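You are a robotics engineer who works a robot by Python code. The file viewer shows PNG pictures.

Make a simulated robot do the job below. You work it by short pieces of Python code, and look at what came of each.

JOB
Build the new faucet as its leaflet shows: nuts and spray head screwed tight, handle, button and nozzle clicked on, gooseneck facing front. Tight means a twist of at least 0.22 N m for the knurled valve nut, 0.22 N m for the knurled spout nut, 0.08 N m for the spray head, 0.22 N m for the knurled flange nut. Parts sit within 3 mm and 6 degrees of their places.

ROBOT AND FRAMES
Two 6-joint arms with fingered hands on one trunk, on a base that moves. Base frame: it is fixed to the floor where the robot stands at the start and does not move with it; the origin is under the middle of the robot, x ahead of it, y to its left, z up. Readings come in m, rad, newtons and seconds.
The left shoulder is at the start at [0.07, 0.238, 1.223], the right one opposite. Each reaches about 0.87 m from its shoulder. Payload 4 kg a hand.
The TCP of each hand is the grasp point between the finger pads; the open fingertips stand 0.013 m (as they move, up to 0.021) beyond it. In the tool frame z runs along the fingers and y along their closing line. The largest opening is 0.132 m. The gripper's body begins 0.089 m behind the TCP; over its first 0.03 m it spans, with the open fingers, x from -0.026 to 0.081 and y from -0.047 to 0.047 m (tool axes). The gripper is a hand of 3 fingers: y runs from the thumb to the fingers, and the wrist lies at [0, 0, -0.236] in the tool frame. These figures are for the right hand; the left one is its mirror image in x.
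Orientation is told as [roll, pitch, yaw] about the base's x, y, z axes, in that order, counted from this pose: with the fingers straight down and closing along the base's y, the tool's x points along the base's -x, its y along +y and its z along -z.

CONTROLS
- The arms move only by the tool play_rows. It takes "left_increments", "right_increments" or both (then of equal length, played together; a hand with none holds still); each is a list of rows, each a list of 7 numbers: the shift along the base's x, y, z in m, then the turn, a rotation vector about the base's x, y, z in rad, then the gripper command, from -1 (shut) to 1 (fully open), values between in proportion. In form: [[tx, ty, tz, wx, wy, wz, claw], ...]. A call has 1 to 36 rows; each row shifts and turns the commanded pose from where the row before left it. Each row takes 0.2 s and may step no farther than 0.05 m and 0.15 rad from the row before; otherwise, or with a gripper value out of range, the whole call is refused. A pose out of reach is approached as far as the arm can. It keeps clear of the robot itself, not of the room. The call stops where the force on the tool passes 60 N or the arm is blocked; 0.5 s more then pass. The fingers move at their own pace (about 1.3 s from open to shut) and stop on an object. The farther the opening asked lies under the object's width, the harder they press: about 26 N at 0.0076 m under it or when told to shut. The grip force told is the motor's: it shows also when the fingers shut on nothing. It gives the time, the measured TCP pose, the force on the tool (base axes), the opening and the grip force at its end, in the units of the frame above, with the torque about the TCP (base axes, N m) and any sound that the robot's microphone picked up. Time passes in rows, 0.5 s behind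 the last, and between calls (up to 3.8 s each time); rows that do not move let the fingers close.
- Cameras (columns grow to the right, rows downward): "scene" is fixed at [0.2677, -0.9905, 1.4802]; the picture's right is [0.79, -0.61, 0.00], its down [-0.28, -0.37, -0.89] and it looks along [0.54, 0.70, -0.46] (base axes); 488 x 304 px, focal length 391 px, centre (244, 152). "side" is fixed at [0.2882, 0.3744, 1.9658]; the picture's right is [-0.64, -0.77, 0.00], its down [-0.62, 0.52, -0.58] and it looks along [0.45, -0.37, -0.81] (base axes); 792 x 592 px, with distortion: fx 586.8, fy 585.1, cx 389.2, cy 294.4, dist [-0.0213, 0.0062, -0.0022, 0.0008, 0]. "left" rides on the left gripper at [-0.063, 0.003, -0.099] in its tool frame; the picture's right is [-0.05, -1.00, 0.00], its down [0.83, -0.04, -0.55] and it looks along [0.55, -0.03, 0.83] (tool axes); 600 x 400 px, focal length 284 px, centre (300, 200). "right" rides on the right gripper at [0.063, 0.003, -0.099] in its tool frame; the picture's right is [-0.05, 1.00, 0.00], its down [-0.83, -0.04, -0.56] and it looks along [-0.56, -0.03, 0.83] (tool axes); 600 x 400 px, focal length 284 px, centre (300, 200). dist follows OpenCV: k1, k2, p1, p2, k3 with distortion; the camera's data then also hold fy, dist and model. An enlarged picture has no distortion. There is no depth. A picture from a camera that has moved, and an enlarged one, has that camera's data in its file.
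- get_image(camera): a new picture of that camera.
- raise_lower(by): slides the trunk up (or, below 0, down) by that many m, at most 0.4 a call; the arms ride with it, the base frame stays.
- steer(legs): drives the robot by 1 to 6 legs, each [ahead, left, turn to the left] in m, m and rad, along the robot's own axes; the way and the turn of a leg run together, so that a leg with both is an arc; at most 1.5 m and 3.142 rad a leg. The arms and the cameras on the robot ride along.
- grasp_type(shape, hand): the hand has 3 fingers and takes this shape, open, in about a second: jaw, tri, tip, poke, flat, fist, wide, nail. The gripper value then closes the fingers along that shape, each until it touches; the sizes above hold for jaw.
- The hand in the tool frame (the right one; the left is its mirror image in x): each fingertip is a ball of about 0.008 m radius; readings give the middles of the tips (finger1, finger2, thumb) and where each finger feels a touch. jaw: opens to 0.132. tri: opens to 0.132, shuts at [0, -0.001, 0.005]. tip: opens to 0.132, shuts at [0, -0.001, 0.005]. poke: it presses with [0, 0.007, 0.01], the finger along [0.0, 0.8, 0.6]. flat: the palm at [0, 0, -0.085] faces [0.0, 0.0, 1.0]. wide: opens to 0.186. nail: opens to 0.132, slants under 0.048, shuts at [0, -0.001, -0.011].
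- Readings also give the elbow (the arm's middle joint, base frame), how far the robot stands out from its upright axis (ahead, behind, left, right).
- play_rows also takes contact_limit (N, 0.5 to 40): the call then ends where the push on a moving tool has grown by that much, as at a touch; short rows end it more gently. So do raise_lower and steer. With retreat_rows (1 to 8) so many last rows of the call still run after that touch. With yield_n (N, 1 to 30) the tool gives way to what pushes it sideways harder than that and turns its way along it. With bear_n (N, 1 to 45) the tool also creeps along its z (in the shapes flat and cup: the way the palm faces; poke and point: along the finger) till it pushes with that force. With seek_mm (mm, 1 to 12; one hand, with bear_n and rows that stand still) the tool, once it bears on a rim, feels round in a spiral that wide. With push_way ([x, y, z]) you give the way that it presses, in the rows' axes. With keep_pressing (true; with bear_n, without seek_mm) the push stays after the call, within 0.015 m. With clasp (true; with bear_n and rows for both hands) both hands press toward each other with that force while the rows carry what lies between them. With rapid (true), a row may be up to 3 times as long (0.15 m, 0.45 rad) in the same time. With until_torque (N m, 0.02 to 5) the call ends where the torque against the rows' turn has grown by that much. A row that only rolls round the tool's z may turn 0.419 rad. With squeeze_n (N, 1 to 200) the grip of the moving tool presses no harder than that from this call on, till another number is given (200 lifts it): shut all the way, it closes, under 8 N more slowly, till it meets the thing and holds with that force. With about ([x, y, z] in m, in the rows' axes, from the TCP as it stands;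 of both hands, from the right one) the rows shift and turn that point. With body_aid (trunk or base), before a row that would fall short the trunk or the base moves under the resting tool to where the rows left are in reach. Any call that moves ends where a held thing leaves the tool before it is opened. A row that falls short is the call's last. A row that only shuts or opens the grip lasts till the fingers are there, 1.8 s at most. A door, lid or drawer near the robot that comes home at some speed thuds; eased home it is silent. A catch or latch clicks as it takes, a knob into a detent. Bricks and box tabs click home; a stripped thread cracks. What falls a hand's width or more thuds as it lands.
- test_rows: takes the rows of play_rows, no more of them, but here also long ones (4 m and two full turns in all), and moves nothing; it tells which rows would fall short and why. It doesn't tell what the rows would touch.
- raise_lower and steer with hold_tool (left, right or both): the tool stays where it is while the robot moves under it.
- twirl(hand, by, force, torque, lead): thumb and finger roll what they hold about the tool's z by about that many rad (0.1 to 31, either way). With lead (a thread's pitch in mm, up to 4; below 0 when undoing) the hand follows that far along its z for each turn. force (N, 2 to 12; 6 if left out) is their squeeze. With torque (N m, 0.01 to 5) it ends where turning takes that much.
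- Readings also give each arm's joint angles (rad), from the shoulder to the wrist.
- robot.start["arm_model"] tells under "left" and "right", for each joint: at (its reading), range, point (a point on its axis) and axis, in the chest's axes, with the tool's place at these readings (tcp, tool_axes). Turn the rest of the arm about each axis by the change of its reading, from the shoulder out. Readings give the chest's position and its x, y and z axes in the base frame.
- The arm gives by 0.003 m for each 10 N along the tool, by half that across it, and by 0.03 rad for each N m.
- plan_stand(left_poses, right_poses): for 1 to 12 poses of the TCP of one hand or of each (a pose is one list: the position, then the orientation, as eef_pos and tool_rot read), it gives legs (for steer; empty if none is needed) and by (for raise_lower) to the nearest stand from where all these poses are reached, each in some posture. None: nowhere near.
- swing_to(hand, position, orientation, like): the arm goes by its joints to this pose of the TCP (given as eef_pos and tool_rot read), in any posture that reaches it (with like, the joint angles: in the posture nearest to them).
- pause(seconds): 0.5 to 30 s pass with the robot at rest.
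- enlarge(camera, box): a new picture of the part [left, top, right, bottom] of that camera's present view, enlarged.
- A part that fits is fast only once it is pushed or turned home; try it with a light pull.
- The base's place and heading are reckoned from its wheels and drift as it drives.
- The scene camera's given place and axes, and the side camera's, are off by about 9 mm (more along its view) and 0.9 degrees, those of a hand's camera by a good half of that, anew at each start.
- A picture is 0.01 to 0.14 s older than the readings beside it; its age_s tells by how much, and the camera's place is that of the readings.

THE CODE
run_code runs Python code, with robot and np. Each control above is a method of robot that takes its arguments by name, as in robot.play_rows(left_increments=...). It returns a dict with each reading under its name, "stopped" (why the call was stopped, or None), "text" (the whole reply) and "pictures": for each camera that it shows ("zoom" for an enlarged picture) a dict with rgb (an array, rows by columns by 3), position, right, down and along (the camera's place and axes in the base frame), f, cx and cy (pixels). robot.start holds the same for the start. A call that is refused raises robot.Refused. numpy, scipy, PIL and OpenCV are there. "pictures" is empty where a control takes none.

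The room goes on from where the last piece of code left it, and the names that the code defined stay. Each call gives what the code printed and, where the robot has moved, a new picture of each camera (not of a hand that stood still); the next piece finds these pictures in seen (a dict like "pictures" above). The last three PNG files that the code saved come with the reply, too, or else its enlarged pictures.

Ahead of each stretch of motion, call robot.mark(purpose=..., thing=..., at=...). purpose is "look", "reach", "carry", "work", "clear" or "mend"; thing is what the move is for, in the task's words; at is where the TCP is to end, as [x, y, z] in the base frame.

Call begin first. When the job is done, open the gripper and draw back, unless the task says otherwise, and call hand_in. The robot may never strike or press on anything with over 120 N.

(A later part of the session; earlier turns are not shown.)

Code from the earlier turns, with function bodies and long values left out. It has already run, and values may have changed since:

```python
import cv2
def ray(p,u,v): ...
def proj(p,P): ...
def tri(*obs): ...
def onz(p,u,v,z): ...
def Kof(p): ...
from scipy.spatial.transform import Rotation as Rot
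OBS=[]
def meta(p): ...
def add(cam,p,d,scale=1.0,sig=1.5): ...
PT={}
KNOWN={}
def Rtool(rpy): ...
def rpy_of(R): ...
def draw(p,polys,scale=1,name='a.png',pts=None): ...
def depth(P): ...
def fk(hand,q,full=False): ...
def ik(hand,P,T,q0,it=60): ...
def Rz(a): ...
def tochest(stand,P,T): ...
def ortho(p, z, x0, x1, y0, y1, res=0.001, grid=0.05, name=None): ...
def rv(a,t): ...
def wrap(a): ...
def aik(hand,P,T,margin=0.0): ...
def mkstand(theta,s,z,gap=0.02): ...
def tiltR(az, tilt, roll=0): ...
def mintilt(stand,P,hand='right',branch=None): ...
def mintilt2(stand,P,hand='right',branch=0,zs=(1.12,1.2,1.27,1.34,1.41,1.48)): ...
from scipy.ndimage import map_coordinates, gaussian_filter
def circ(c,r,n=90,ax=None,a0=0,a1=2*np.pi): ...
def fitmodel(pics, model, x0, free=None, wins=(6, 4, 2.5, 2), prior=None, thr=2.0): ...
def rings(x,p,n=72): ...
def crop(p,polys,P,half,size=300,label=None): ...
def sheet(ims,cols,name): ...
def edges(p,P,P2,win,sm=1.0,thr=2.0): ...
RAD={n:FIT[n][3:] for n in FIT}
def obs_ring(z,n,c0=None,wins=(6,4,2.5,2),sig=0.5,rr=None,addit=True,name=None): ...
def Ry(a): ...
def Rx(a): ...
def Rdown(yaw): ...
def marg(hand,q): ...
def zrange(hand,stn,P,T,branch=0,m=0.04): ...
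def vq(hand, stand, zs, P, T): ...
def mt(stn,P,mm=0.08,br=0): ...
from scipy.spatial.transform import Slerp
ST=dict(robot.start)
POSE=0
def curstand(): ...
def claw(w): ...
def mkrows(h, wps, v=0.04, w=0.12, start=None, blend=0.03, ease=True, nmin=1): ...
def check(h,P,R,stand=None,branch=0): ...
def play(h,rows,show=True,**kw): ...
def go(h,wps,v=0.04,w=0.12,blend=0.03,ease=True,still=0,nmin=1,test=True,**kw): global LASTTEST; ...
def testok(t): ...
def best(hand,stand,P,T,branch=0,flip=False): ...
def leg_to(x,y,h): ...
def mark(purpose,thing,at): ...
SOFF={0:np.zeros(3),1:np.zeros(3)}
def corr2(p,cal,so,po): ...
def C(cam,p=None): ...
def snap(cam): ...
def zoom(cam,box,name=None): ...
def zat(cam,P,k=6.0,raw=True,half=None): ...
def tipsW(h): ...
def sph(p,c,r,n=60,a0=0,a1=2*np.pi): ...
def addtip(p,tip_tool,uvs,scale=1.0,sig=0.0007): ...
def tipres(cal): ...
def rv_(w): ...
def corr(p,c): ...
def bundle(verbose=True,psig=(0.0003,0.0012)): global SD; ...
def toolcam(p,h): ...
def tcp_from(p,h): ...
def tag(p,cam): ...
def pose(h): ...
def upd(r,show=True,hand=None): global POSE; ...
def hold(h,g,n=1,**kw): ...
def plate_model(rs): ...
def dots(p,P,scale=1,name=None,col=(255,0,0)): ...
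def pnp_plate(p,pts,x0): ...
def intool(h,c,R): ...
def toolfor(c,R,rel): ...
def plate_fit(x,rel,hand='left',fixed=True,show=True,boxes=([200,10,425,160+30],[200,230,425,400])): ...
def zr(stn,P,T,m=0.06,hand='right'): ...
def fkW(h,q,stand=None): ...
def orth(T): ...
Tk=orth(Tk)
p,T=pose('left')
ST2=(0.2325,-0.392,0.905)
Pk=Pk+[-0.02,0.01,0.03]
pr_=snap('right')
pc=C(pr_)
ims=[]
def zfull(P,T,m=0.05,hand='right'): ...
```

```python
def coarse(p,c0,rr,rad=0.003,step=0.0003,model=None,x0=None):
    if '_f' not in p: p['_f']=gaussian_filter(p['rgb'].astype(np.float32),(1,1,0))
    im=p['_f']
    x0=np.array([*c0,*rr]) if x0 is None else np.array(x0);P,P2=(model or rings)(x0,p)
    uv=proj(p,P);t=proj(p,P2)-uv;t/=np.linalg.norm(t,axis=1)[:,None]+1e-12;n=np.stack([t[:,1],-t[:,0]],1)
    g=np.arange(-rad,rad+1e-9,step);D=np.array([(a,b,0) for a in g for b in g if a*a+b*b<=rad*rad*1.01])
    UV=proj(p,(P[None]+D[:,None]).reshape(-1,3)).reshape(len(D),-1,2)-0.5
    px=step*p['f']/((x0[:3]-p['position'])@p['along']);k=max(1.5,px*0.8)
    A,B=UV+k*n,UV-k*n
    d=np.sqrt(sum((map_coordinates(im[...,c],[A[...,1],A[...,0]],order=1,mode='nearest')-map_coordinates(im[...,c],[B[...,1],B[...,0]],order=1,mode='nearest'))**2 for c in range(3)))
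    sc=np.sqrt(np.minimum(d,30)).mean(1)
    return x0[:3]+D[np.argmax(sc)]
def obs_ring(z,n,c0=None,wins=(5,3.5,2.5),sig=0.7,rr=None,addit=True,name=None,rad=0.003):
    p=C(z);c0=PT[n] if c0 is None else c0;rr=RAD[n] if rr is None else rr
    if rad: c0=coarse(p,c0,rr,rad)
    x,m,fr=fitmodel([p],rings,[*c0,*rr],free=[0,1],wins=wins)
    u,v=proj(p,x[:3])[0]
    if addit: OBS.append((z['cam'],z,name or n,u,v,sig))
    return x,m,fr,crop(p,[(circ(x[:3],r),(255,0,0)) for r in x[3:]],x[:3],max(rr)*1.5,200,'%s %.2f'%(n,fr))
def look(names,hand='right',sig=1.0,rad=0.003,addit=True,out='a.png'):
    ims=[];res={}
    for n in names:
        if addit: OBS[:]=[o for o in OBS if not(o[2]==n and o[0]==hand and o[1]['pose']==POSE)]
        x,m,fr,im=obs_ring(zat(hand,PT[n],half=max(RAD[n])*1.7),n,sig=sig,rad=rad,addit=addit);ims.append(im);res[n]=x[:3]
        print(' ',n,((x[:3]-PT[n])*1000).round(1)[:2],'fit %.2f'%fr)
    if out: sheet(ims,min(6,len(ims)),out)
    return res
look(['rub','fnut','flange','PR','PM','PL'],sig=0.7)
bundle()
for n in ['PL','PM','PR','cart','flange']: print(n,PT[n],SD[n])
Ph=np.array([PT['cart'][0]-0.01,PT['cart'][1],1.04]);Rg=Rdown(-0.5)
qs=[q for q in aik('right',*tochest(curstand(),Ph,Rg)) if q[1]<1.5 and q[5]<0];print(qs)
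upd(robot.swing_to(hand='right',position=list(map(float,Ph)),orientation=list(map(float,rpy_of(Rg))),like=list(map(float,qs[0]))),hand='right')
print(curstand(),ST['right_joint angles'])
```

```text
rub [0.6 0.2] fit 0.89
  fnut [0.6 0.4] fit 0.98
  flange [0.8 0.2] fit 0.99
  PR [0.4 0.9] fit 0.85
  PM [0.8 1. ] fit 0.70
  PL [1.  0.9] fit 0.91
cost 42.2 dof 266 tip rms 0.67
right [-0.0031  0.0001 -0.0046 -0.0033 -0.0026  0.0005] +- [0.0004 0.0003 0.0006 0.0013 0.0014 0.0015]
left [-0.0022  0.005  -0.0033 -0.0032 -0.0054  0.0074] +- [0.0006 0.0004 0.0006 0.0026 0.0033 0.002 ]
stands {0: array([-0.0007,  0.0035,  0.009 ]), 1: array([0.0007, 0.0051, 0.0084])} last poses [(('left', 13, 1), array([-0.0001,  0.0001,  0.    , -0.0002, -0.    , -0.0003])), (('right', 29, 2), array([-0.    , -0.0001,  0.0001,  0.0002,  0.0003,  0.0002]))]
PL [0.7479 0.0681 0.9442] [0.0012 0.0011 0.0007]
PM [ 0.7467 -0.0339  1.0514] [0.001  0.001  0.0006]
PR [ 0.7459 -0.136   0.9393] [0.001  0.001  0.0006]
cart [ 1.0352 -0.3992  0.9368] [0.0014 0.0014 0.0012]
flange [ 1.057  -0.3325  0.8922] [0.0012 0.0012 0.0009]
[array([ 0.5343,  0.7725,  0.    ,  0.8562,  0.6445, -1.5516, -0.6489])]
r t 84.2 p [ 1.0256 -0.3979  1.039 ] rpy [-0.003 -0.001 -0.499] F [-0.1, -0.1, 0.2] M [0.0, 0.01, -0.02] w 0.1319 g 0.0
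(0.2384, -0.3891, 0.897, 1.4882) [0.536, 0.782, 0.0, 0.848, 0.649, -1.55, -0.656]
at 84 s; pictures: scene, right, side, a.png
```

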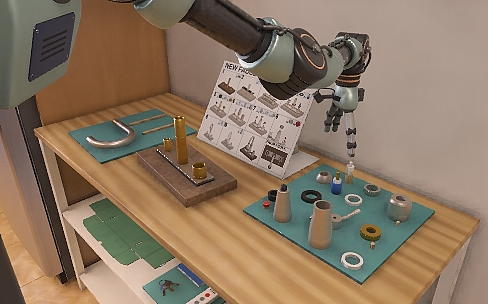

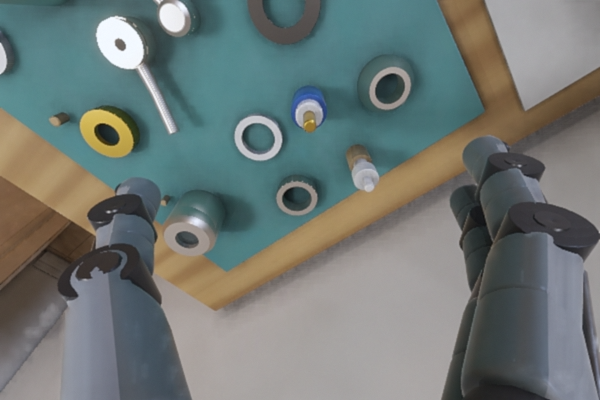

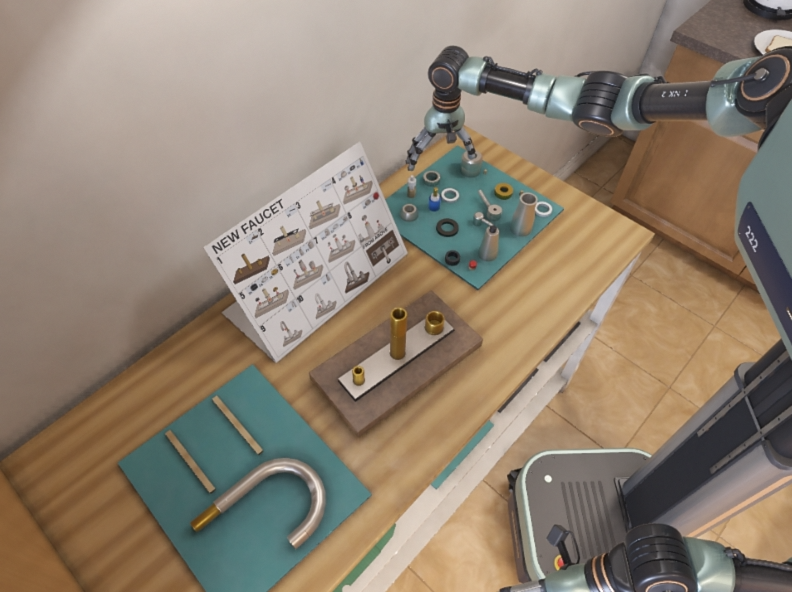

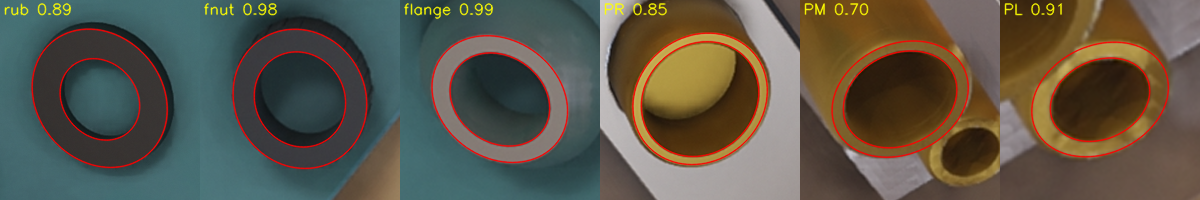

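```python
look(['w1','snut','flange','dome','vnut','handle'],out=None)
bundle()
def rev_model(prof,inner=(),hide_below=None):
    # prof: [(r,z)...] bottom to top; x=[cx,cy,cz,wx,wy]; returns visible edge points
    def f(x,p,prof=prof,n=64):
        pr=np.array(prof(x) if callable(prof) else prof,float);R=rv_(np.array([x[3],x[4],0.]));c=np.array(x[:3])
        e=(p['position']-c)@R;az=np.arctan2(e[1],e[0]);rho=np.hypot(e[0],e[1]);P=[];Tn=[]
        t=az+np.linspace(0,2*np.pi,n,endpoint=False);u=np.stack([np.cos(t),np.sin(t),0*t],1);w=np.stack([-np.sin(t),np.cos(t),0*t],1)
        for r,z in list(pr)+[(a,pr[-1,1] if b is None else b) for a,b in inner]: P.append(r*u+[0,0,z]);Tn.append(w)
        for (r0,z0),(r1,z1) in zip(pr[:-1],pr[1:]):
            if z1-z0<0.002: continue
            k=(r1-r0)/(z1-z0);ca_=np.clip((r0+k*(e[2]-z0))/rho,-1,1);s=np.linspace(.08,.92,10)
            for sg in(1,-1):
                a=az+sg*np.arccos(ca_);d=np.array([np.cos(a),np.sin(a),0])
                P.append((r0+(r1-r0)*s)[:,None]*d+np.outer(z0+(z1-z0)*s,[0,0,1]));tt=k*d+[0,0,1];Tn.append(np.tile(tt/np.linalg.norm(tt),(10,1)))
        P=np.concatenate(P);Tn=np.concatenate(Tn)
        key=id(p)
        if key not in f.mask:
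            d=e-P;d/=np.linalg.norm(d,axis=1)[:,None];Q=P[:,None]+d[:,None]*np.concatenate([np.arange(.001,.012,.0005),np.arange(.012,.13,.002)])[None,:,None]
            zz=pr[:,1]+1e-7*np.arange(len(pr));rr=np.interp(Q[...,2],zz,pr[:,0],left=-1,right=-1)
            m=~((np.hypot(Q[...,0],Q[...,1])<rr-0.0001)&(Q[...,2]<pr[-1,1]-1e-4)).any(1)
            if hide_below is not None: m&=P[:,2]>hide_below
            for i in f.skip: m[i*n:(i+1)*n]&=np.abs(np.cos(t-az))<0.0
            f.mask[key]=m
        m=f.mask[key]
        return c+P[m]@R.T,c+(P[m]+1e-4*Tn[m])@R.T
    f.mask={};f.skip=()
    return f
PROF={'cart':[(.0148,0),(.0148,.035),(.0108,.035),(.0108,.044),(.005,.044),(.005,.066)],
'pump':[(.007,.002),(.007,.040),(.011,.040),(.011,.054),(.0042,.054),(.0042,.067)],
'flange':[(.024,0),(.024,.008),(.0169,.0225)],
'dome':[(.028,0),(.028,.048),(.0229,.054)],
'body':[(.027,0),(.027,.04),(.021,.078),(.021,.1045)],
'fnut':[(.018,0),(.018,.016)],'vnut':[(.0243,0),(.0243,.015)],'snut':[(.0228,0),(.0228,.016)],
'noz':[(.012,0),(.012,.024),(.009,.027)],'handle':[(.018,0),(.018,.018),(.0169,.018),(.0169,.024)],
'btn':[(.009,.007),(.009,.014),(.007,.016)],'spray':[(.022,0),(.022,.008),(.013,.084),(.0075,.084),(.0075,.094)],
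'w1':[(.0229,0),(.0229,.008)],'w2':[(.0229,0),(.0229,.008)],'rub':[(.0278,0),(.0278,.008)]}
INNER={'flange':[(.0124,None)],'dome':[(.0118,None)],'body':[(.0165,None)],'fnut':[(.0123,None)],'vnut':[(.0114,None)],'snut':[(.0162,None)],'handle':[(.0041,None)],'w1':[(.0163,None)],'w2':[(.0163,None)],'rub':[(.0164,None)]}
MATZ=PT['w1'][2]-0.008;print('mat',MATZ)
def cropdots(p,P,c,half,size=300,label=None):
    uv=proj(p,c)[0];px=half*p['f']/((np.array(c)-p['position'])@p['along']);k=size/(2*px)
    q=dict(p);q.pop('_f',None);q['f']=p['f']*k;q['cx']=(p['cx']-uv[0])*k+size/2;q['cy']=(p['cy']-uv[1])*k+size/2
    if 'fy' in q: q['fy']=p['fy']*k
    M=np.array([[k,0,(0.5-uv[0])*k+size/2-0.5],[0,k,(0.5-uv[1])*k+size/2-0.5]])
    q['rgb']=cv2.warpAffine(p['rgb'],M,(size,size),flags=cv2.INTER_CUBIC);im=dots(q,P)
    if label: cv2.putText(im,label,(3,14),0,0.5,(255,255,0),1,cv2.LINE_AA)
    return im
def shapefit(n,cams=('scene','side','right'),wins=(8,5,3,2)):
    pr=np.array(PROF[n]);ur=sorted(set(pr[:,0]));uz=sorted(set(pr[:,1])-{0})
    def prof(x): return [(x[5+ur.index(r)],0 if z==0 else x[5+len(ur)+uz.index(z)]) for r,z in pr]
    c=np.array([*PT[n][:2],MATZ]);H=pr[-1,1];half=max(H*.62,pr[:,0].max()*1.35)
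    ps=[zat(cam,c+[0,0,H/2],raw=False,half=half*1.2) for cam in cams]
    md=rev_model(prof,INNER.get(n,()),hide_below=0.028 if n=='pump' else None)
    x0=np.array([*c,0,0,*ur,*uz]);free=[0,1]+list(range(5,len(x0)))
    x,m,fr=fitmodel(ps,md,x0,free=free,wins=wins,prior=[.002]*5+[.0006]*len(ur)+[.001]*len(uz))
    print(n,x[:3],[(round(a*1000,1),round(b*1000,1)) for a,b in np.array(prof(x)).tolist()],'fit %.2f'%fr)
    return x,prof(x),[cropdots(p,md(x,p)[0],c+[0,0,H/2],half,330,n) for p in ps]
SH={};ims=[]
for n in ['cart','pump','flange','dome','vnut','snut']:
    x,pf,im=shapefit(n);SH[n]=(x,pf);ims+=im
sheet(ims,6,'a.png');ims=[]
for n in ['body','fnut','noz','handle','btn','spray','rub','w2']:
    x,pf,im=shapefit(n,('scene','side'));SH[n]=(x,pf);ims+=im
sheet(ims,6,'b.png')
```

```text
w1 [-2.4  1.1] fit 1.00
  snut [-2.8  1. ] fit 0.97
  flange [-2.3  0.6] fit 0.99
  dome [-2.9  1.7] fit 1.00
  vnut [-2.3  1.6] fit 0.98
  handle [-1.9  1.4] fit 0.49
cost 45.0 dof 278 tip rms 0.65
right [-0.003   0.0003 -0.0043 -0.0025 -0.0019  0.0007] +- [0.0004 0.0003 0.0005 0.0011 0.0015 0.0013]
left [-0.0023  0.005  -0.0031 -0.0032 -0.0054  0.0081] +- [0.0006 0.0004 0.0006 0.0026 0.0033 0.002 ]
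stands {0: array([-0.0018,  0.004 ,  0.0081]), 1: array([-0.0005,  0.0058,  0.008 ])} last poses [(('right', 29, 2), array([ 0.0001, -0.0001,  0.0001,  0.0003,  0.0013,  0.0018])), (('right', 30, 2), array([ 0.    ,  0.0002, -0.0001, -0.0008,  0.0001, -0.0007]))]
mat 0.8693147937747427
cart [ 1.0333 -0.3982  0.8693] [(14.9, 0.0), (14.9, 34.0), (11.0, 34.0), (11.0, 43.2), (4.8, 43.2), (4.8, 67.1)] fit 0.73
pump [ 1.1058 -0.3825  0.8693] [(6.5, 2.0), (6.5, 40.5), (11.1, 40.5), (11.1, 53.8), (4.0, 53.8), (4.0, 66.8)] fit 0.83
flange [ 1.0552 -0.3317  0.8693] [(24.1, 0.0), (24.1, 8.1), (17.0, 22.1)] fit 0.85
dome [ 1.0744 -0.5689  0.8693] [(27.4, 0.0), (27.4, 47.9), (22.9, 53.8)] fit 0.73
vnut [ 0.9558 -0.5748  0.8693] [(23.5, 0.0), (23.5, 15.0)] fit 0.76
snut [ 1.112  -0.4598  0.8693] [(22.0, 0.0), (22.0, 16.1)] fit 0.78
body [ 0.8405 -0.5186  0.8693] [(26.7, 0.0), (26.7, 39.7), (21.0, 75.3), (21.0, 105.4)] fit 0.89
fnut [ 0.8749 -0.3144  0.8693] [(18.0, 0.0), (18.0, 16.2)] fit 0.87
noz [ 0.9243 -0.4486  0.8693] [(12.0, 0.0), (12.0, 25.4), (9.2, 28.5)] fit 0.86
handle [ 0.9145 -0.497   0.8693] [(18.0, 0.0), (18.0, 18.2), (16.9, 18.2), (16.9, 24.1)] fit 0.91
Traceback (most recent call last):
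  File "code55", line 56, in shapefit
    x,m,fr=fitmodel(ps,md,x0,free=free,wins=wins,prior=[.002]*5+[.0006]*len(ur)+[.001]*len(uz))
           ~~~~~~~~^^^^^^^^^^^^^^^^^^^^^^^^^^^^^^^^^^^^^^^^^^^^^^^^^^^^^^^^^^^^^^^^^^^^^^^^^^^^
  File "code13", line 41, in fitmodel
    s=least_squares(res,x[free],loss='cauchy',f_scale=0.6,x_scale=0.001);x[free]=s.x
  File "code13", line 38, in res
    r=[(((proj(p,model(xx,p)[0])-e[0])*e[1]).sum(1)*np.minimum(1,e[3]/10))[e[2]] for p,e in zip(pics,E)]
                 ~~~~~^^^^^^
  File "code55", line 27, in f
    return c+P[m]@R.T,c+(P[m]+1e-4*Tn[m])@R.T
             ~^^^
IndexError: boolean index did not match indexed array along axis 0; size of axis is 212 but size of corresponding boolean axis is 232
at 84 s; pictures: a.png
```

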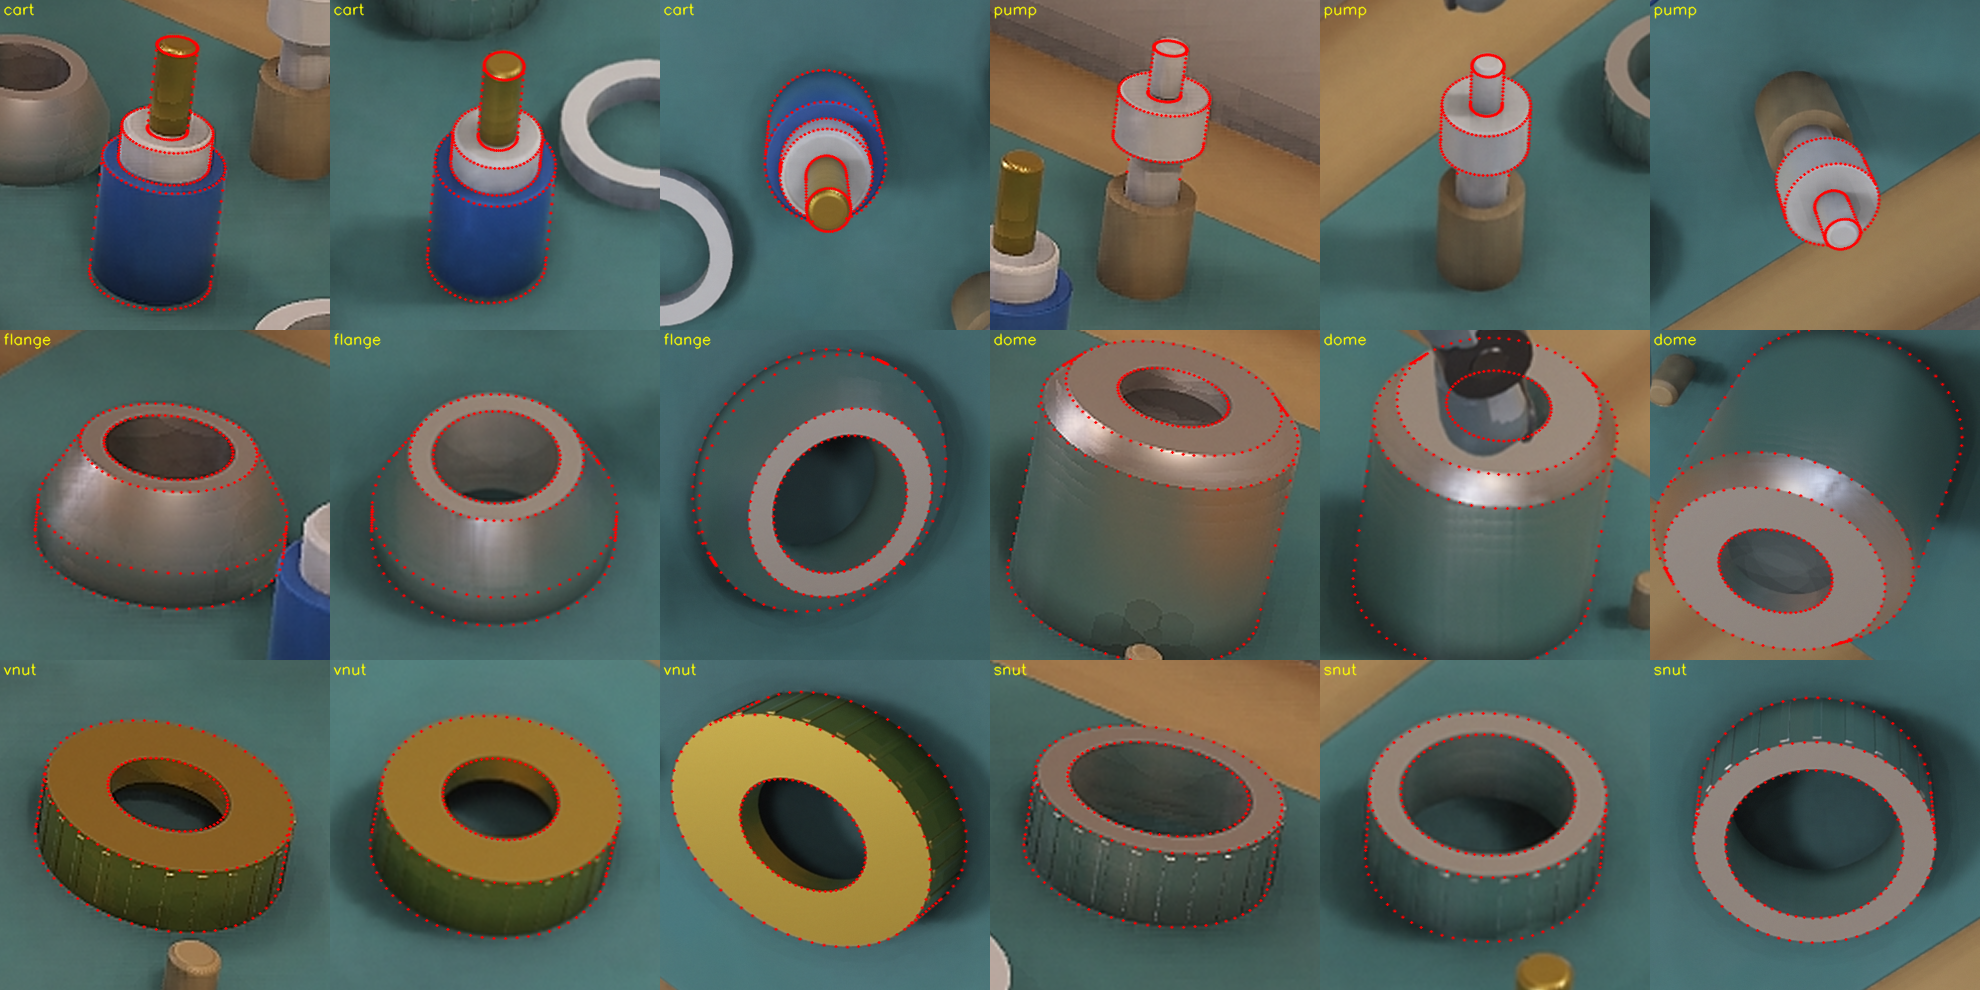

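```python
PROF['btn']=[(.009,.007),(.009,.0142),(.007,.0156)]
for n in ['btn','spray','rub','w2']:
    x,pf,im=shapefit(n,('scene','side'));SH[n]=(x,pf);ims+=im
sheet(ims,6,'b.png')
for n in SH: PROF[n]=[(float(a),float(b)) for a,b in SH[n][1]]
cart=SH['cart'][0][:3].copy()
mark('reach','cartridge',cart+[0,0,0.043])
upd(robot.grasp_type(shape='tip',hand='right'),hand='right');print(ST['right_fingertips'])
upd(robot.raise_lower(by=-0.085),hand='right');print(curstand())
```

```text
btn [ 0.8279 -0.3362  0.8693] [(8.8, 7.3), (8.8, 15.4), (8.9, 15.4)] fit 0.92
spray [ 0.8341 -0.3942  0.8693] [(23.4, 0.0), (23.4, 6.8), (14.6, 85.3), (7.8, 85.3), (7.8, 96.2)] fit 0.84
rub [ 0.958  -0.3753  0.8693] [(28.1, 0.0), (28.1, 8.1)] fit 0.78
w2 [ 0.8483 -0.6093  0.8693] [(23.0, 0.0), (23.0, 8.0)] fit 0.97
r t 85.2 p [ 1.0255 -0.3978  1.0391] rpy [-0.002 -0.001 -0.499] F [0.4, 0.3, 0.5] M [-0.02, 0.02, 0.01] w 0.1319 g 0.0
[[0.0122, 0.0742, 0.0053], [-0.0113, 0.0743, 0.0048], [-0.0002, -0.0749, 0.004]]
r t 86.8 p [ 1.0255 -0.3988  0.9546] rpy [-0.    -0.001 -0.497] F [0.5, 0.4, -0.2] M [0.01, -0.03, 0.02] w 0.1319 g 0.1
(0.2384, -0.3891, 0.897, 1.4031)
at 87 s; pictures: scene, right, left, side, b.png
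```

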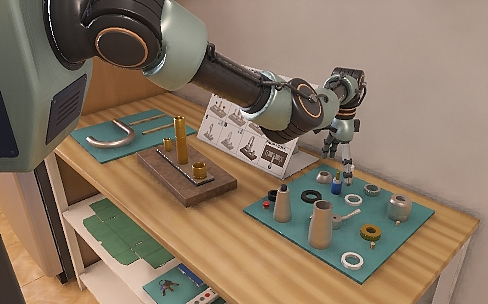

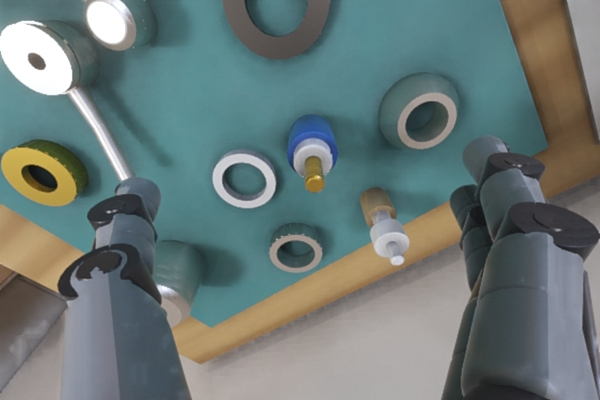

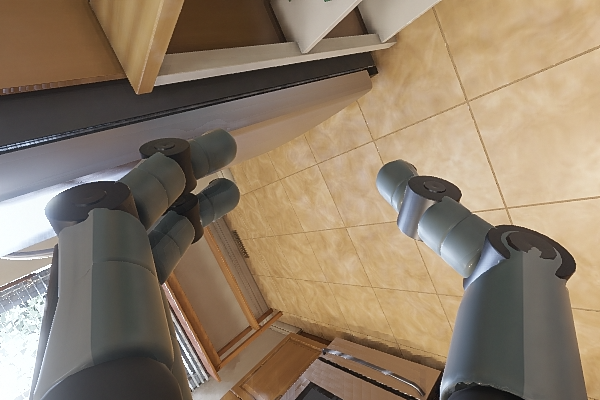

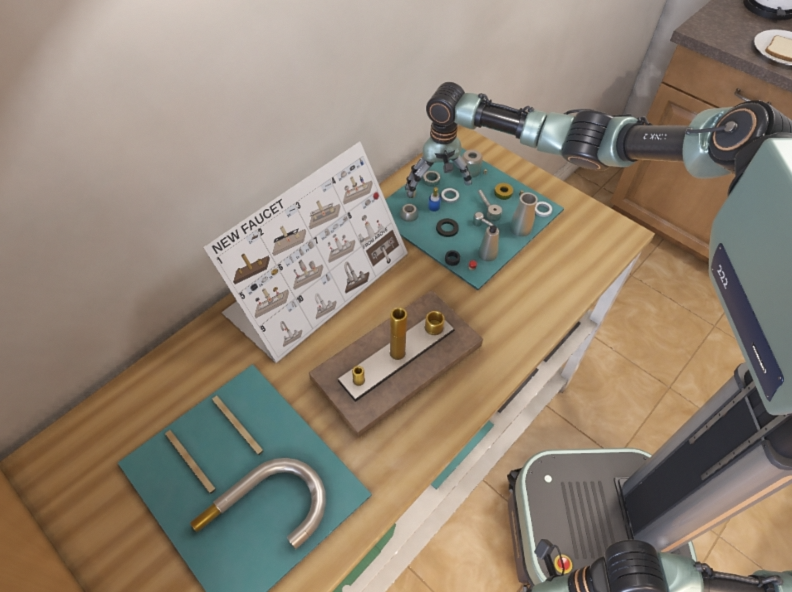

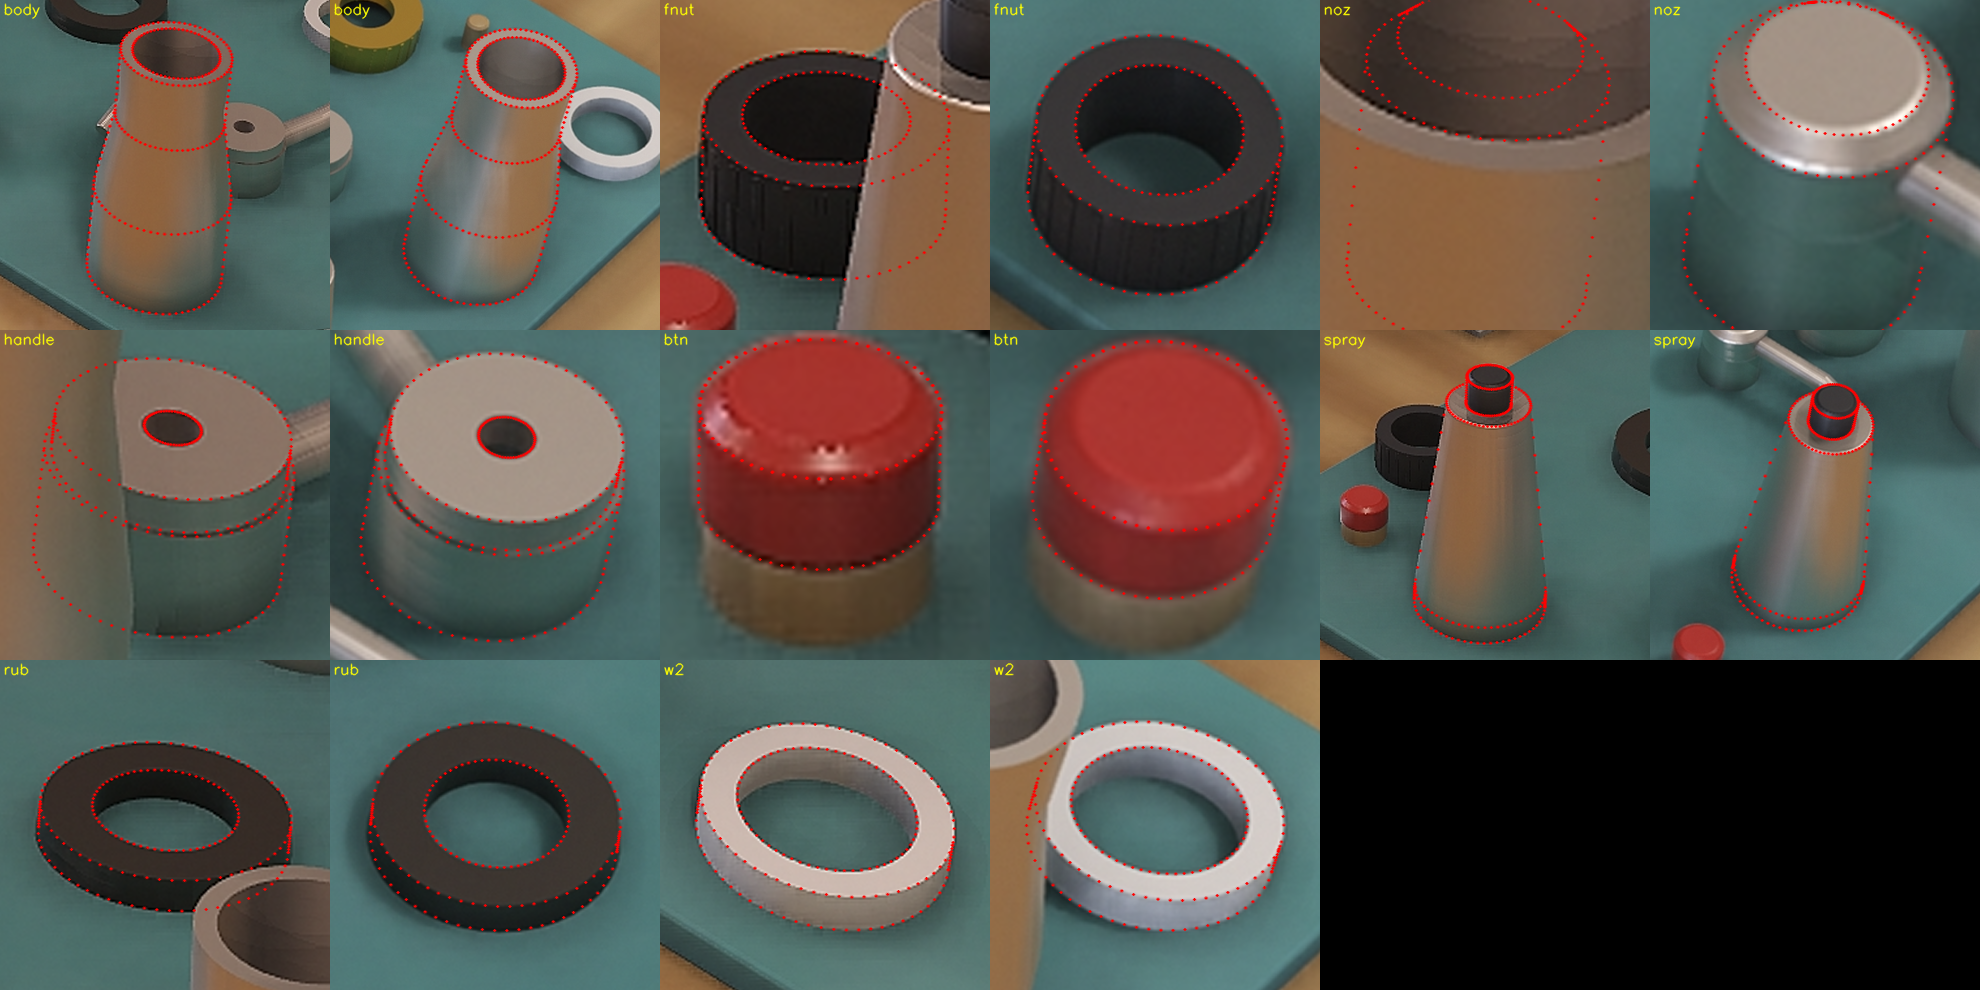

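```python
def partfit(n,c0,cams=('right',),w0=(0,0),free=(0,1),wins=(8,5,3,2),out='a.png',rad=0.003,hide=None,prior=None,quiet=False,size=380):
    pr=np.array(PROF[n]);H=pr[-1,1];half=max(H*.62,pr[:,0].max()*1.35);c0=np.array(c0,float)
    ps=[zat(cam,c0+rv_(np.array([*w0,0.]))@[0,0,H/2],raw=False,half=half*1.25) for cam in cams]
    md=rev_model(PROF[n],INNER.get(n,()),hide_below=hide);x0=np.array([*c0,*w0],float)
    if rad: x0[:3]=coarse(ps[0],None,None,rad,model=md,x0=x0)
    x,m,fr=fitmodel(ps,md,x0,free=list(free),wins=wins,prior=prior)
    if not quiet: print(' ',n,'+'.join(cams),x,'moved',((x[:3]-c0)*1000).round(1),'fit %.2f'%fr)
    ims=[cropdots(p,md(x,p)[0],x[:3]+rv_(np.array([*x[3:5],0.]))@[0,0,H/2],half*1.15,size,n) for p in ps]
    global LASTIMS;LASTIMS=ims
    if out: sheet(ims,len(ims),out)
    return x
def voff(r,dx=0.012):
    R_=r+0.007;return (R_-np.sqrt(max(R_*R_-dx*dx,1e-6)))/2-0.0005
x=partfit('cart',cart);cart=x[:3]
Rg=Rdown(-0.5);G=cart+[0,0,0.0457]-Rg@[0,voff(0.011),0]
go('right',[(G+[0,0,0.03],Rg,claw(0.07)),(G+[0,0,0.012],Rg,claw(0.045)),(G,Rg,claw(0.036))],v=0.01,blend=0.004,still=2)
print(ST['right_fingertips'],G)
x=partfit('cart',cart);print(intool('right',x[:3],np.eye(3))[0])
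```

```text
cart right [ 1.0333 -0.3988  0.8693  0.      0.    ] moved [-0.1 -0.6  0. ] fit 0.81
r t 88.8 p [ 1.0323 -0.401   0.9141] rpy [-0.003 -0.001 -0.498] F [0.1, -0.3, -1.2] M [-0.03, 0.0, 0.01] w 0.0384 g 13.5
[[0.0124, 0.0215, 0.004], [-0.0114, 0.0229, 0.0038], [-0.0008, -0.029, 0.0033]] [ 1.0324 -0.4003  0.915 ]
  cart right [ 1.0342 -0.3995  0.8693  0.      0.    ] moved [ 1.  -0.8  0. ] fit 0.75
[-0.001   0.0024  0.0447]
at 89 s; pictures: scene, right, side, a.png
```

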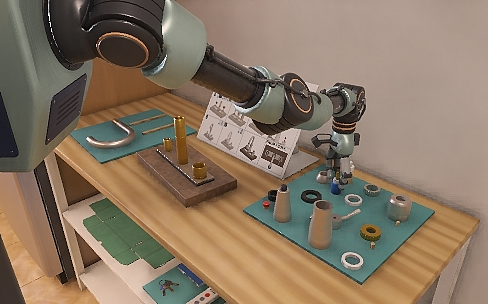

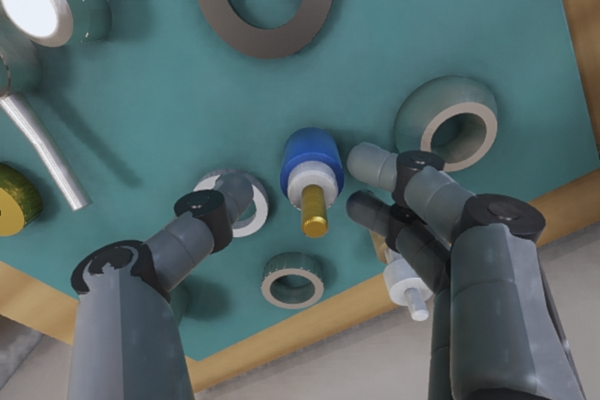

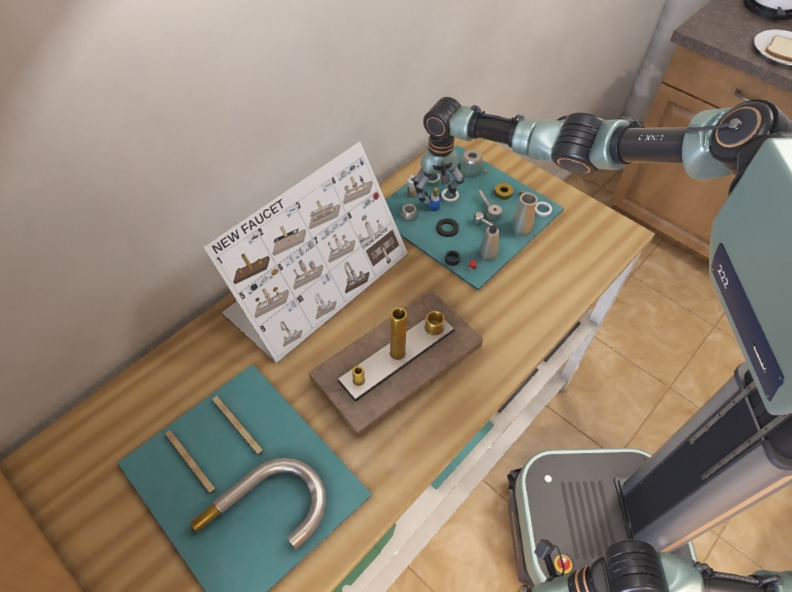

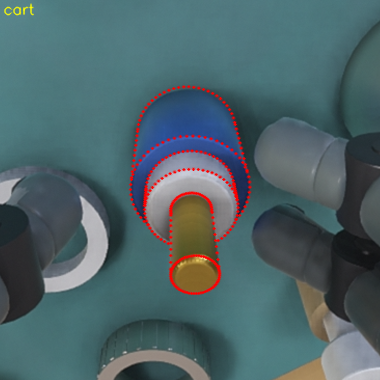

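```python
hold('right',-1,1,squeeze_n=10);print(ST['right_fingertips'],ST['right_touch'])
relc=intool('right',x[:3],np.eye(3))
mark('carry','cartridge',PT['PR']+[0,0,0.012])
upd(robot.raise_lower(by=0.08),hand='right')
def held(n,rel,cams=('right',),free=(0,1,2,3,4),rad=0.003,**kw):
    p,T=pose('right');c=p+T@rel[0];ax=T@rel[1][:,2];w=np.cross([0,0,1.],ax);w=w/max(np.linalg.norm(w),1e-9)*np.arccos(np.clip(ax[2],-1,1))
    x=partfit(n,c,cams,w0=w[:2],free=free,rad=rad,**kw)
    return x,intool('right',x[:3],rv_(np.array([*x[3:5],0.])))
x,relc=held('cart',relc,('right','scene','side'));print(relc)
```

```text
r t 90.1 p [ 1.0322 -0.4006  0.9157] rpy [-0.    -0.002 -0.498] F [-1.0, -0.2, 1.5] M [0.01, -0.01, -0.03] w 0.0135 g 7.7
[[0.0112, 0.0131, 0.0056], [-0.0118, 0.013, 0.0061], [-0.0002, -0.0177, 0.0045]] [[0.0067, 0.011, 0.0141], [-0.0081, 0.01, 0.0105], [0.0004, -0.0116, 0.0047]]
r t 91.6 p [ 1.0315 -0.4004  0.9939] rpy [-0.003 -0.    -0.498] F [-0.2, 0.2, -0.6] M [-0.01, 0.0, 0.0] w 0.013 g 10.2
  cart right+scene+side [ 1.031  -0.4041  0.9496 -0.072   0.0127] moved [-2.4 -4.7  2.1] fit 0.53
(array([-0.0013, -0.0034,  0.0444]), array([[-0.8787,  0.4768,  0.023 ],
       [ 0.4772,  0.8763,  0.0663],
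       [ 0.0114,  0.0692, -0.9975]]))
at 92 s; pictures: scene, right, left, side, a.png
```

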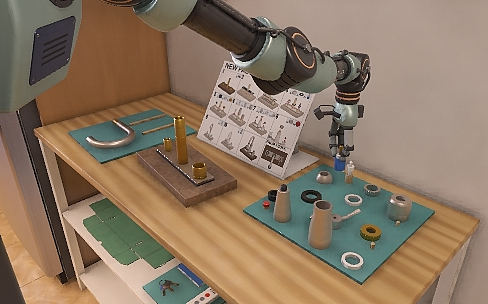

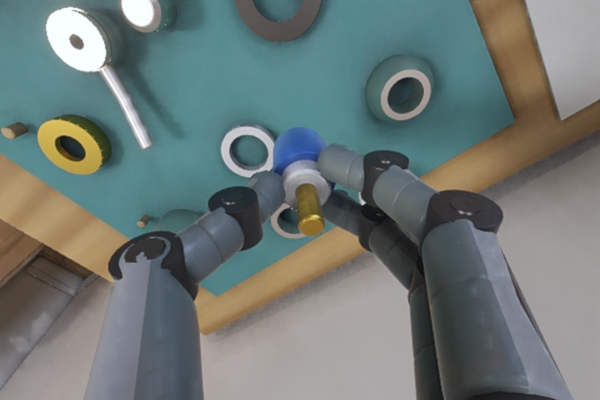

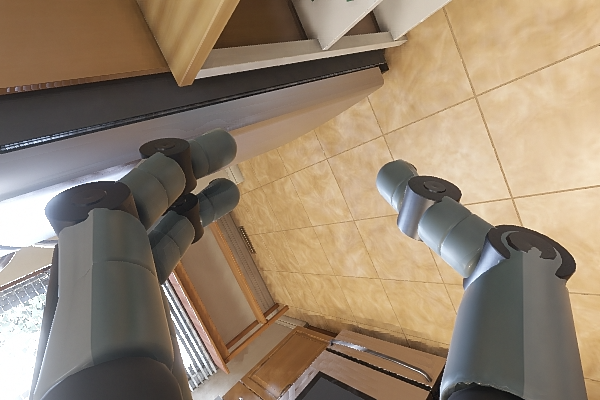

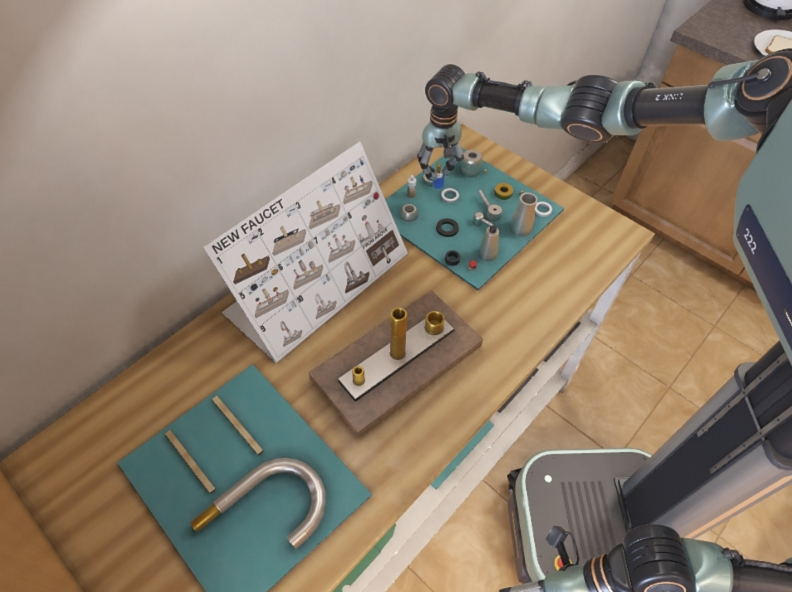

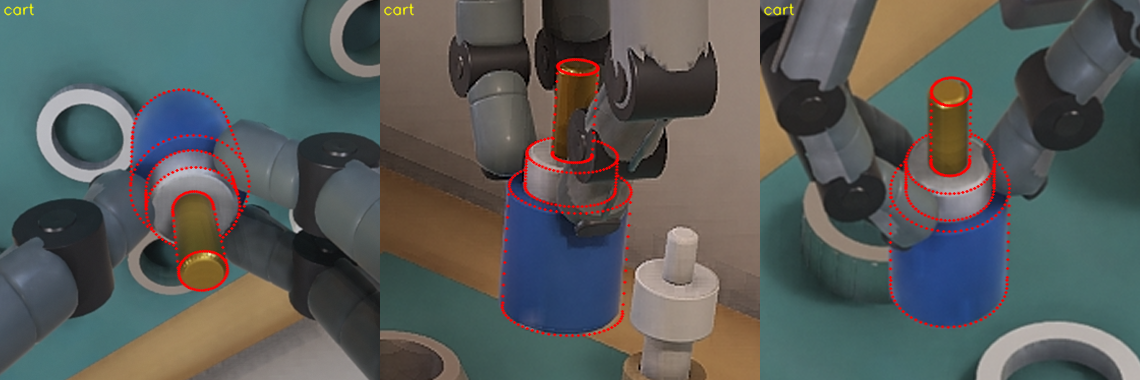

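```python
def upright(rel,yaw):
    # tool orientation that makes the held part's axis vertical, nearest to Rdown(yaw)
    T=Rdown(yaw);ax=T@rel[1][:,2];w=np.cross(ax,[0,0,1.]);s=np.linalg.norm(w)
    return (rv_(w/s*np.arctan2(s,ax[2])) if s>1e-9 else np.eye(3))@T
def above(rel,c,yaw):
    T=upright(rel,yaw);return np.array(c,float)-T@rel[0],T
Hp,HR=above(relc,PT['PR']+[0,0,0.007],-0.25)
go('right',[([0.95,-0.35,1.0],None),([0.80,-0.19,1.0],HR),(Hp,HR)],v=0.035)
print(curstand(),ST['right_joint angles'])
x,relc=held('cart',relc,('right',),rad=0.002);i1=LASTIMS
xf,_=held('cart',relc,('scene','side'),rad=0.002);i2=LASTIMS
res=look(['PR'],addit=False,out='b.png')
sheet(i1+i2,3,'a.png')
print('hand: part-post',(x[:3]-res['PR'])*1000,' fixed:',(xf[:3]-PT['PR'])*1000)
```

```text
r t 95.2 p [ 0.7449 -0.1332  0.9931] rpy [ 0.066  0.025 -0.253] F [-0.3, -0.7, -0.3] M [0.01, 0.0, -0.03] w 0.0126 g 9.8
(0.2384, -0.3891, 0.897, 1.4825) [0.288, 0.044, 0.0, 1.524, 0.096, -1.758, -0.407]
  cart right [ 0.7454 -0.1342  0.9475 -0.0119  0.0032] moved [ 0.4 -0.6 -1.1] fit 0.75
  cart scene+side [ 0.7432 -0.1347  0.9482 -0.0253 -0.0023] moved [-2.2 -0.5  0.7] fit 0.70
  PR [ 2.2 -0.1] fit 0.83
hand: part-post [-1.4932  0.8671  8.6205]  fixed: [-1.4917  0.3485  9.3072]
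at 95 s; pictures: scene, right, side, b.png, a.png
```

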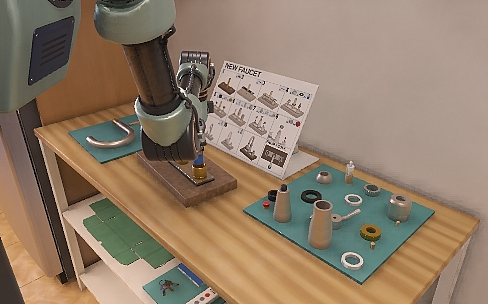

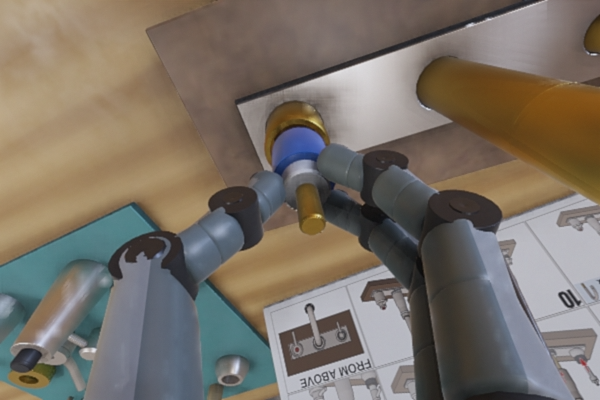

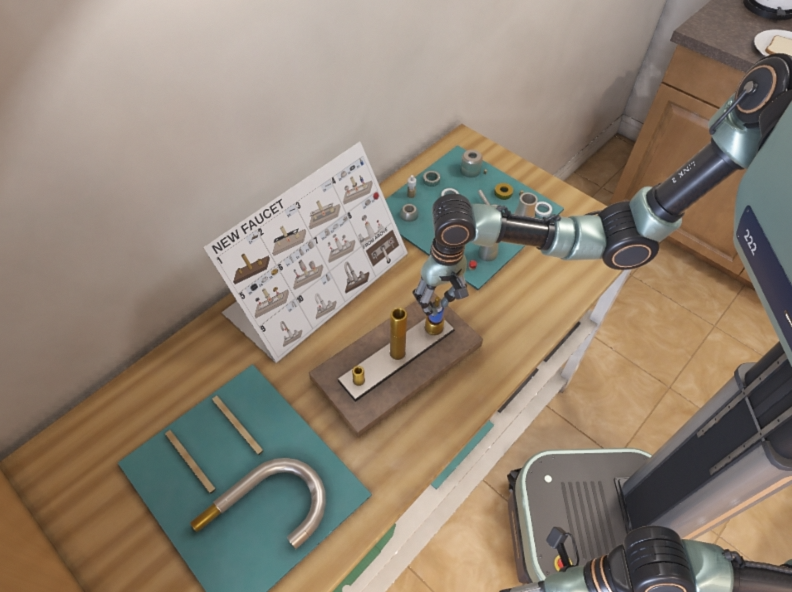

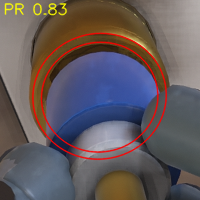

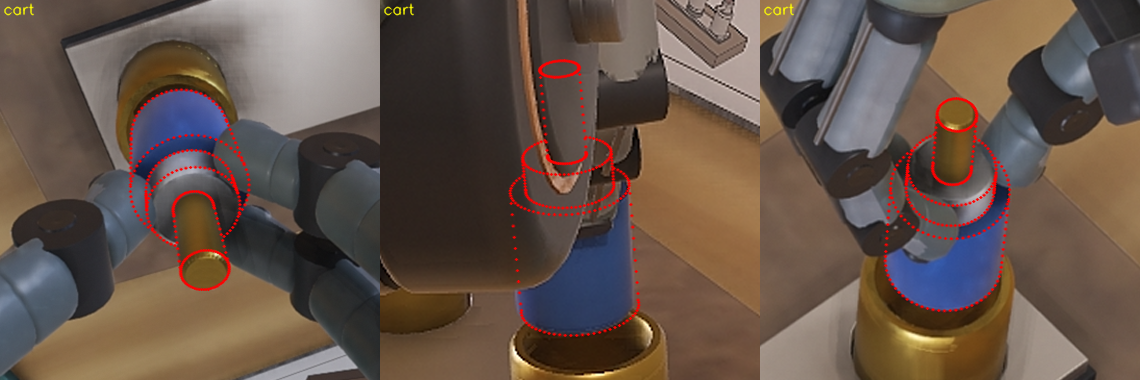

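```python
p,T=pose('right');a=p+[0.0015,-0.0006,-0.004]
mark('carry','cartridge',a+[0,0,-0.038])
r=go('right',[(a,T),(a+[0,0,-0.043],T)],v=0.005,blend=0.001,contact_limit=3)
x,relc=held('cart',relc,('right',),rad=0.002,hide=0.033);i1=LASTIMS
xf,_=held('cart',relc,('scene','side'),rad=0.002,hide=0.033);sheet(i1+LASTIMS,3,'a.png');print(ST['right_touch'])
```

```text
r t 97.7 p [ 0.7467 -0.1345  0.9551] rpy [ 0.066  0.026 -0.253] F [-0.6, -0.7, 0.5] M [0.02, -0.04, 0.02] w 0.0129 g 9.6
   STOP: stopped in row 10 (right hand): the force on the tool changed by as much as was asked; the commanded pose now lies on the row's line, as far along as the tool got ["stopped in row 10 (right hand): the force on the tool changed by as much as was asked; the commanded pose now lies on the row's line, as far along as the tool got"]
  cart right [ 0.7476 -0.1356  0.9094 -0.005  -0.0049] moved [ 0.4  0.  -0.2] fit 0.68
  cart scene+side [ 0.7448 -0.1354  0.9094 -0.0149 -0.0051] moved [-2.8  0.2  0.1] fit 0.66
[[0.0064, 0.0104, 0.0139], [-0.0065, 0.0117, 0.0119], [-0.0009, -0.0119, 0.0057]]
at 98 s; pictures: scene, right, side, a.png
```

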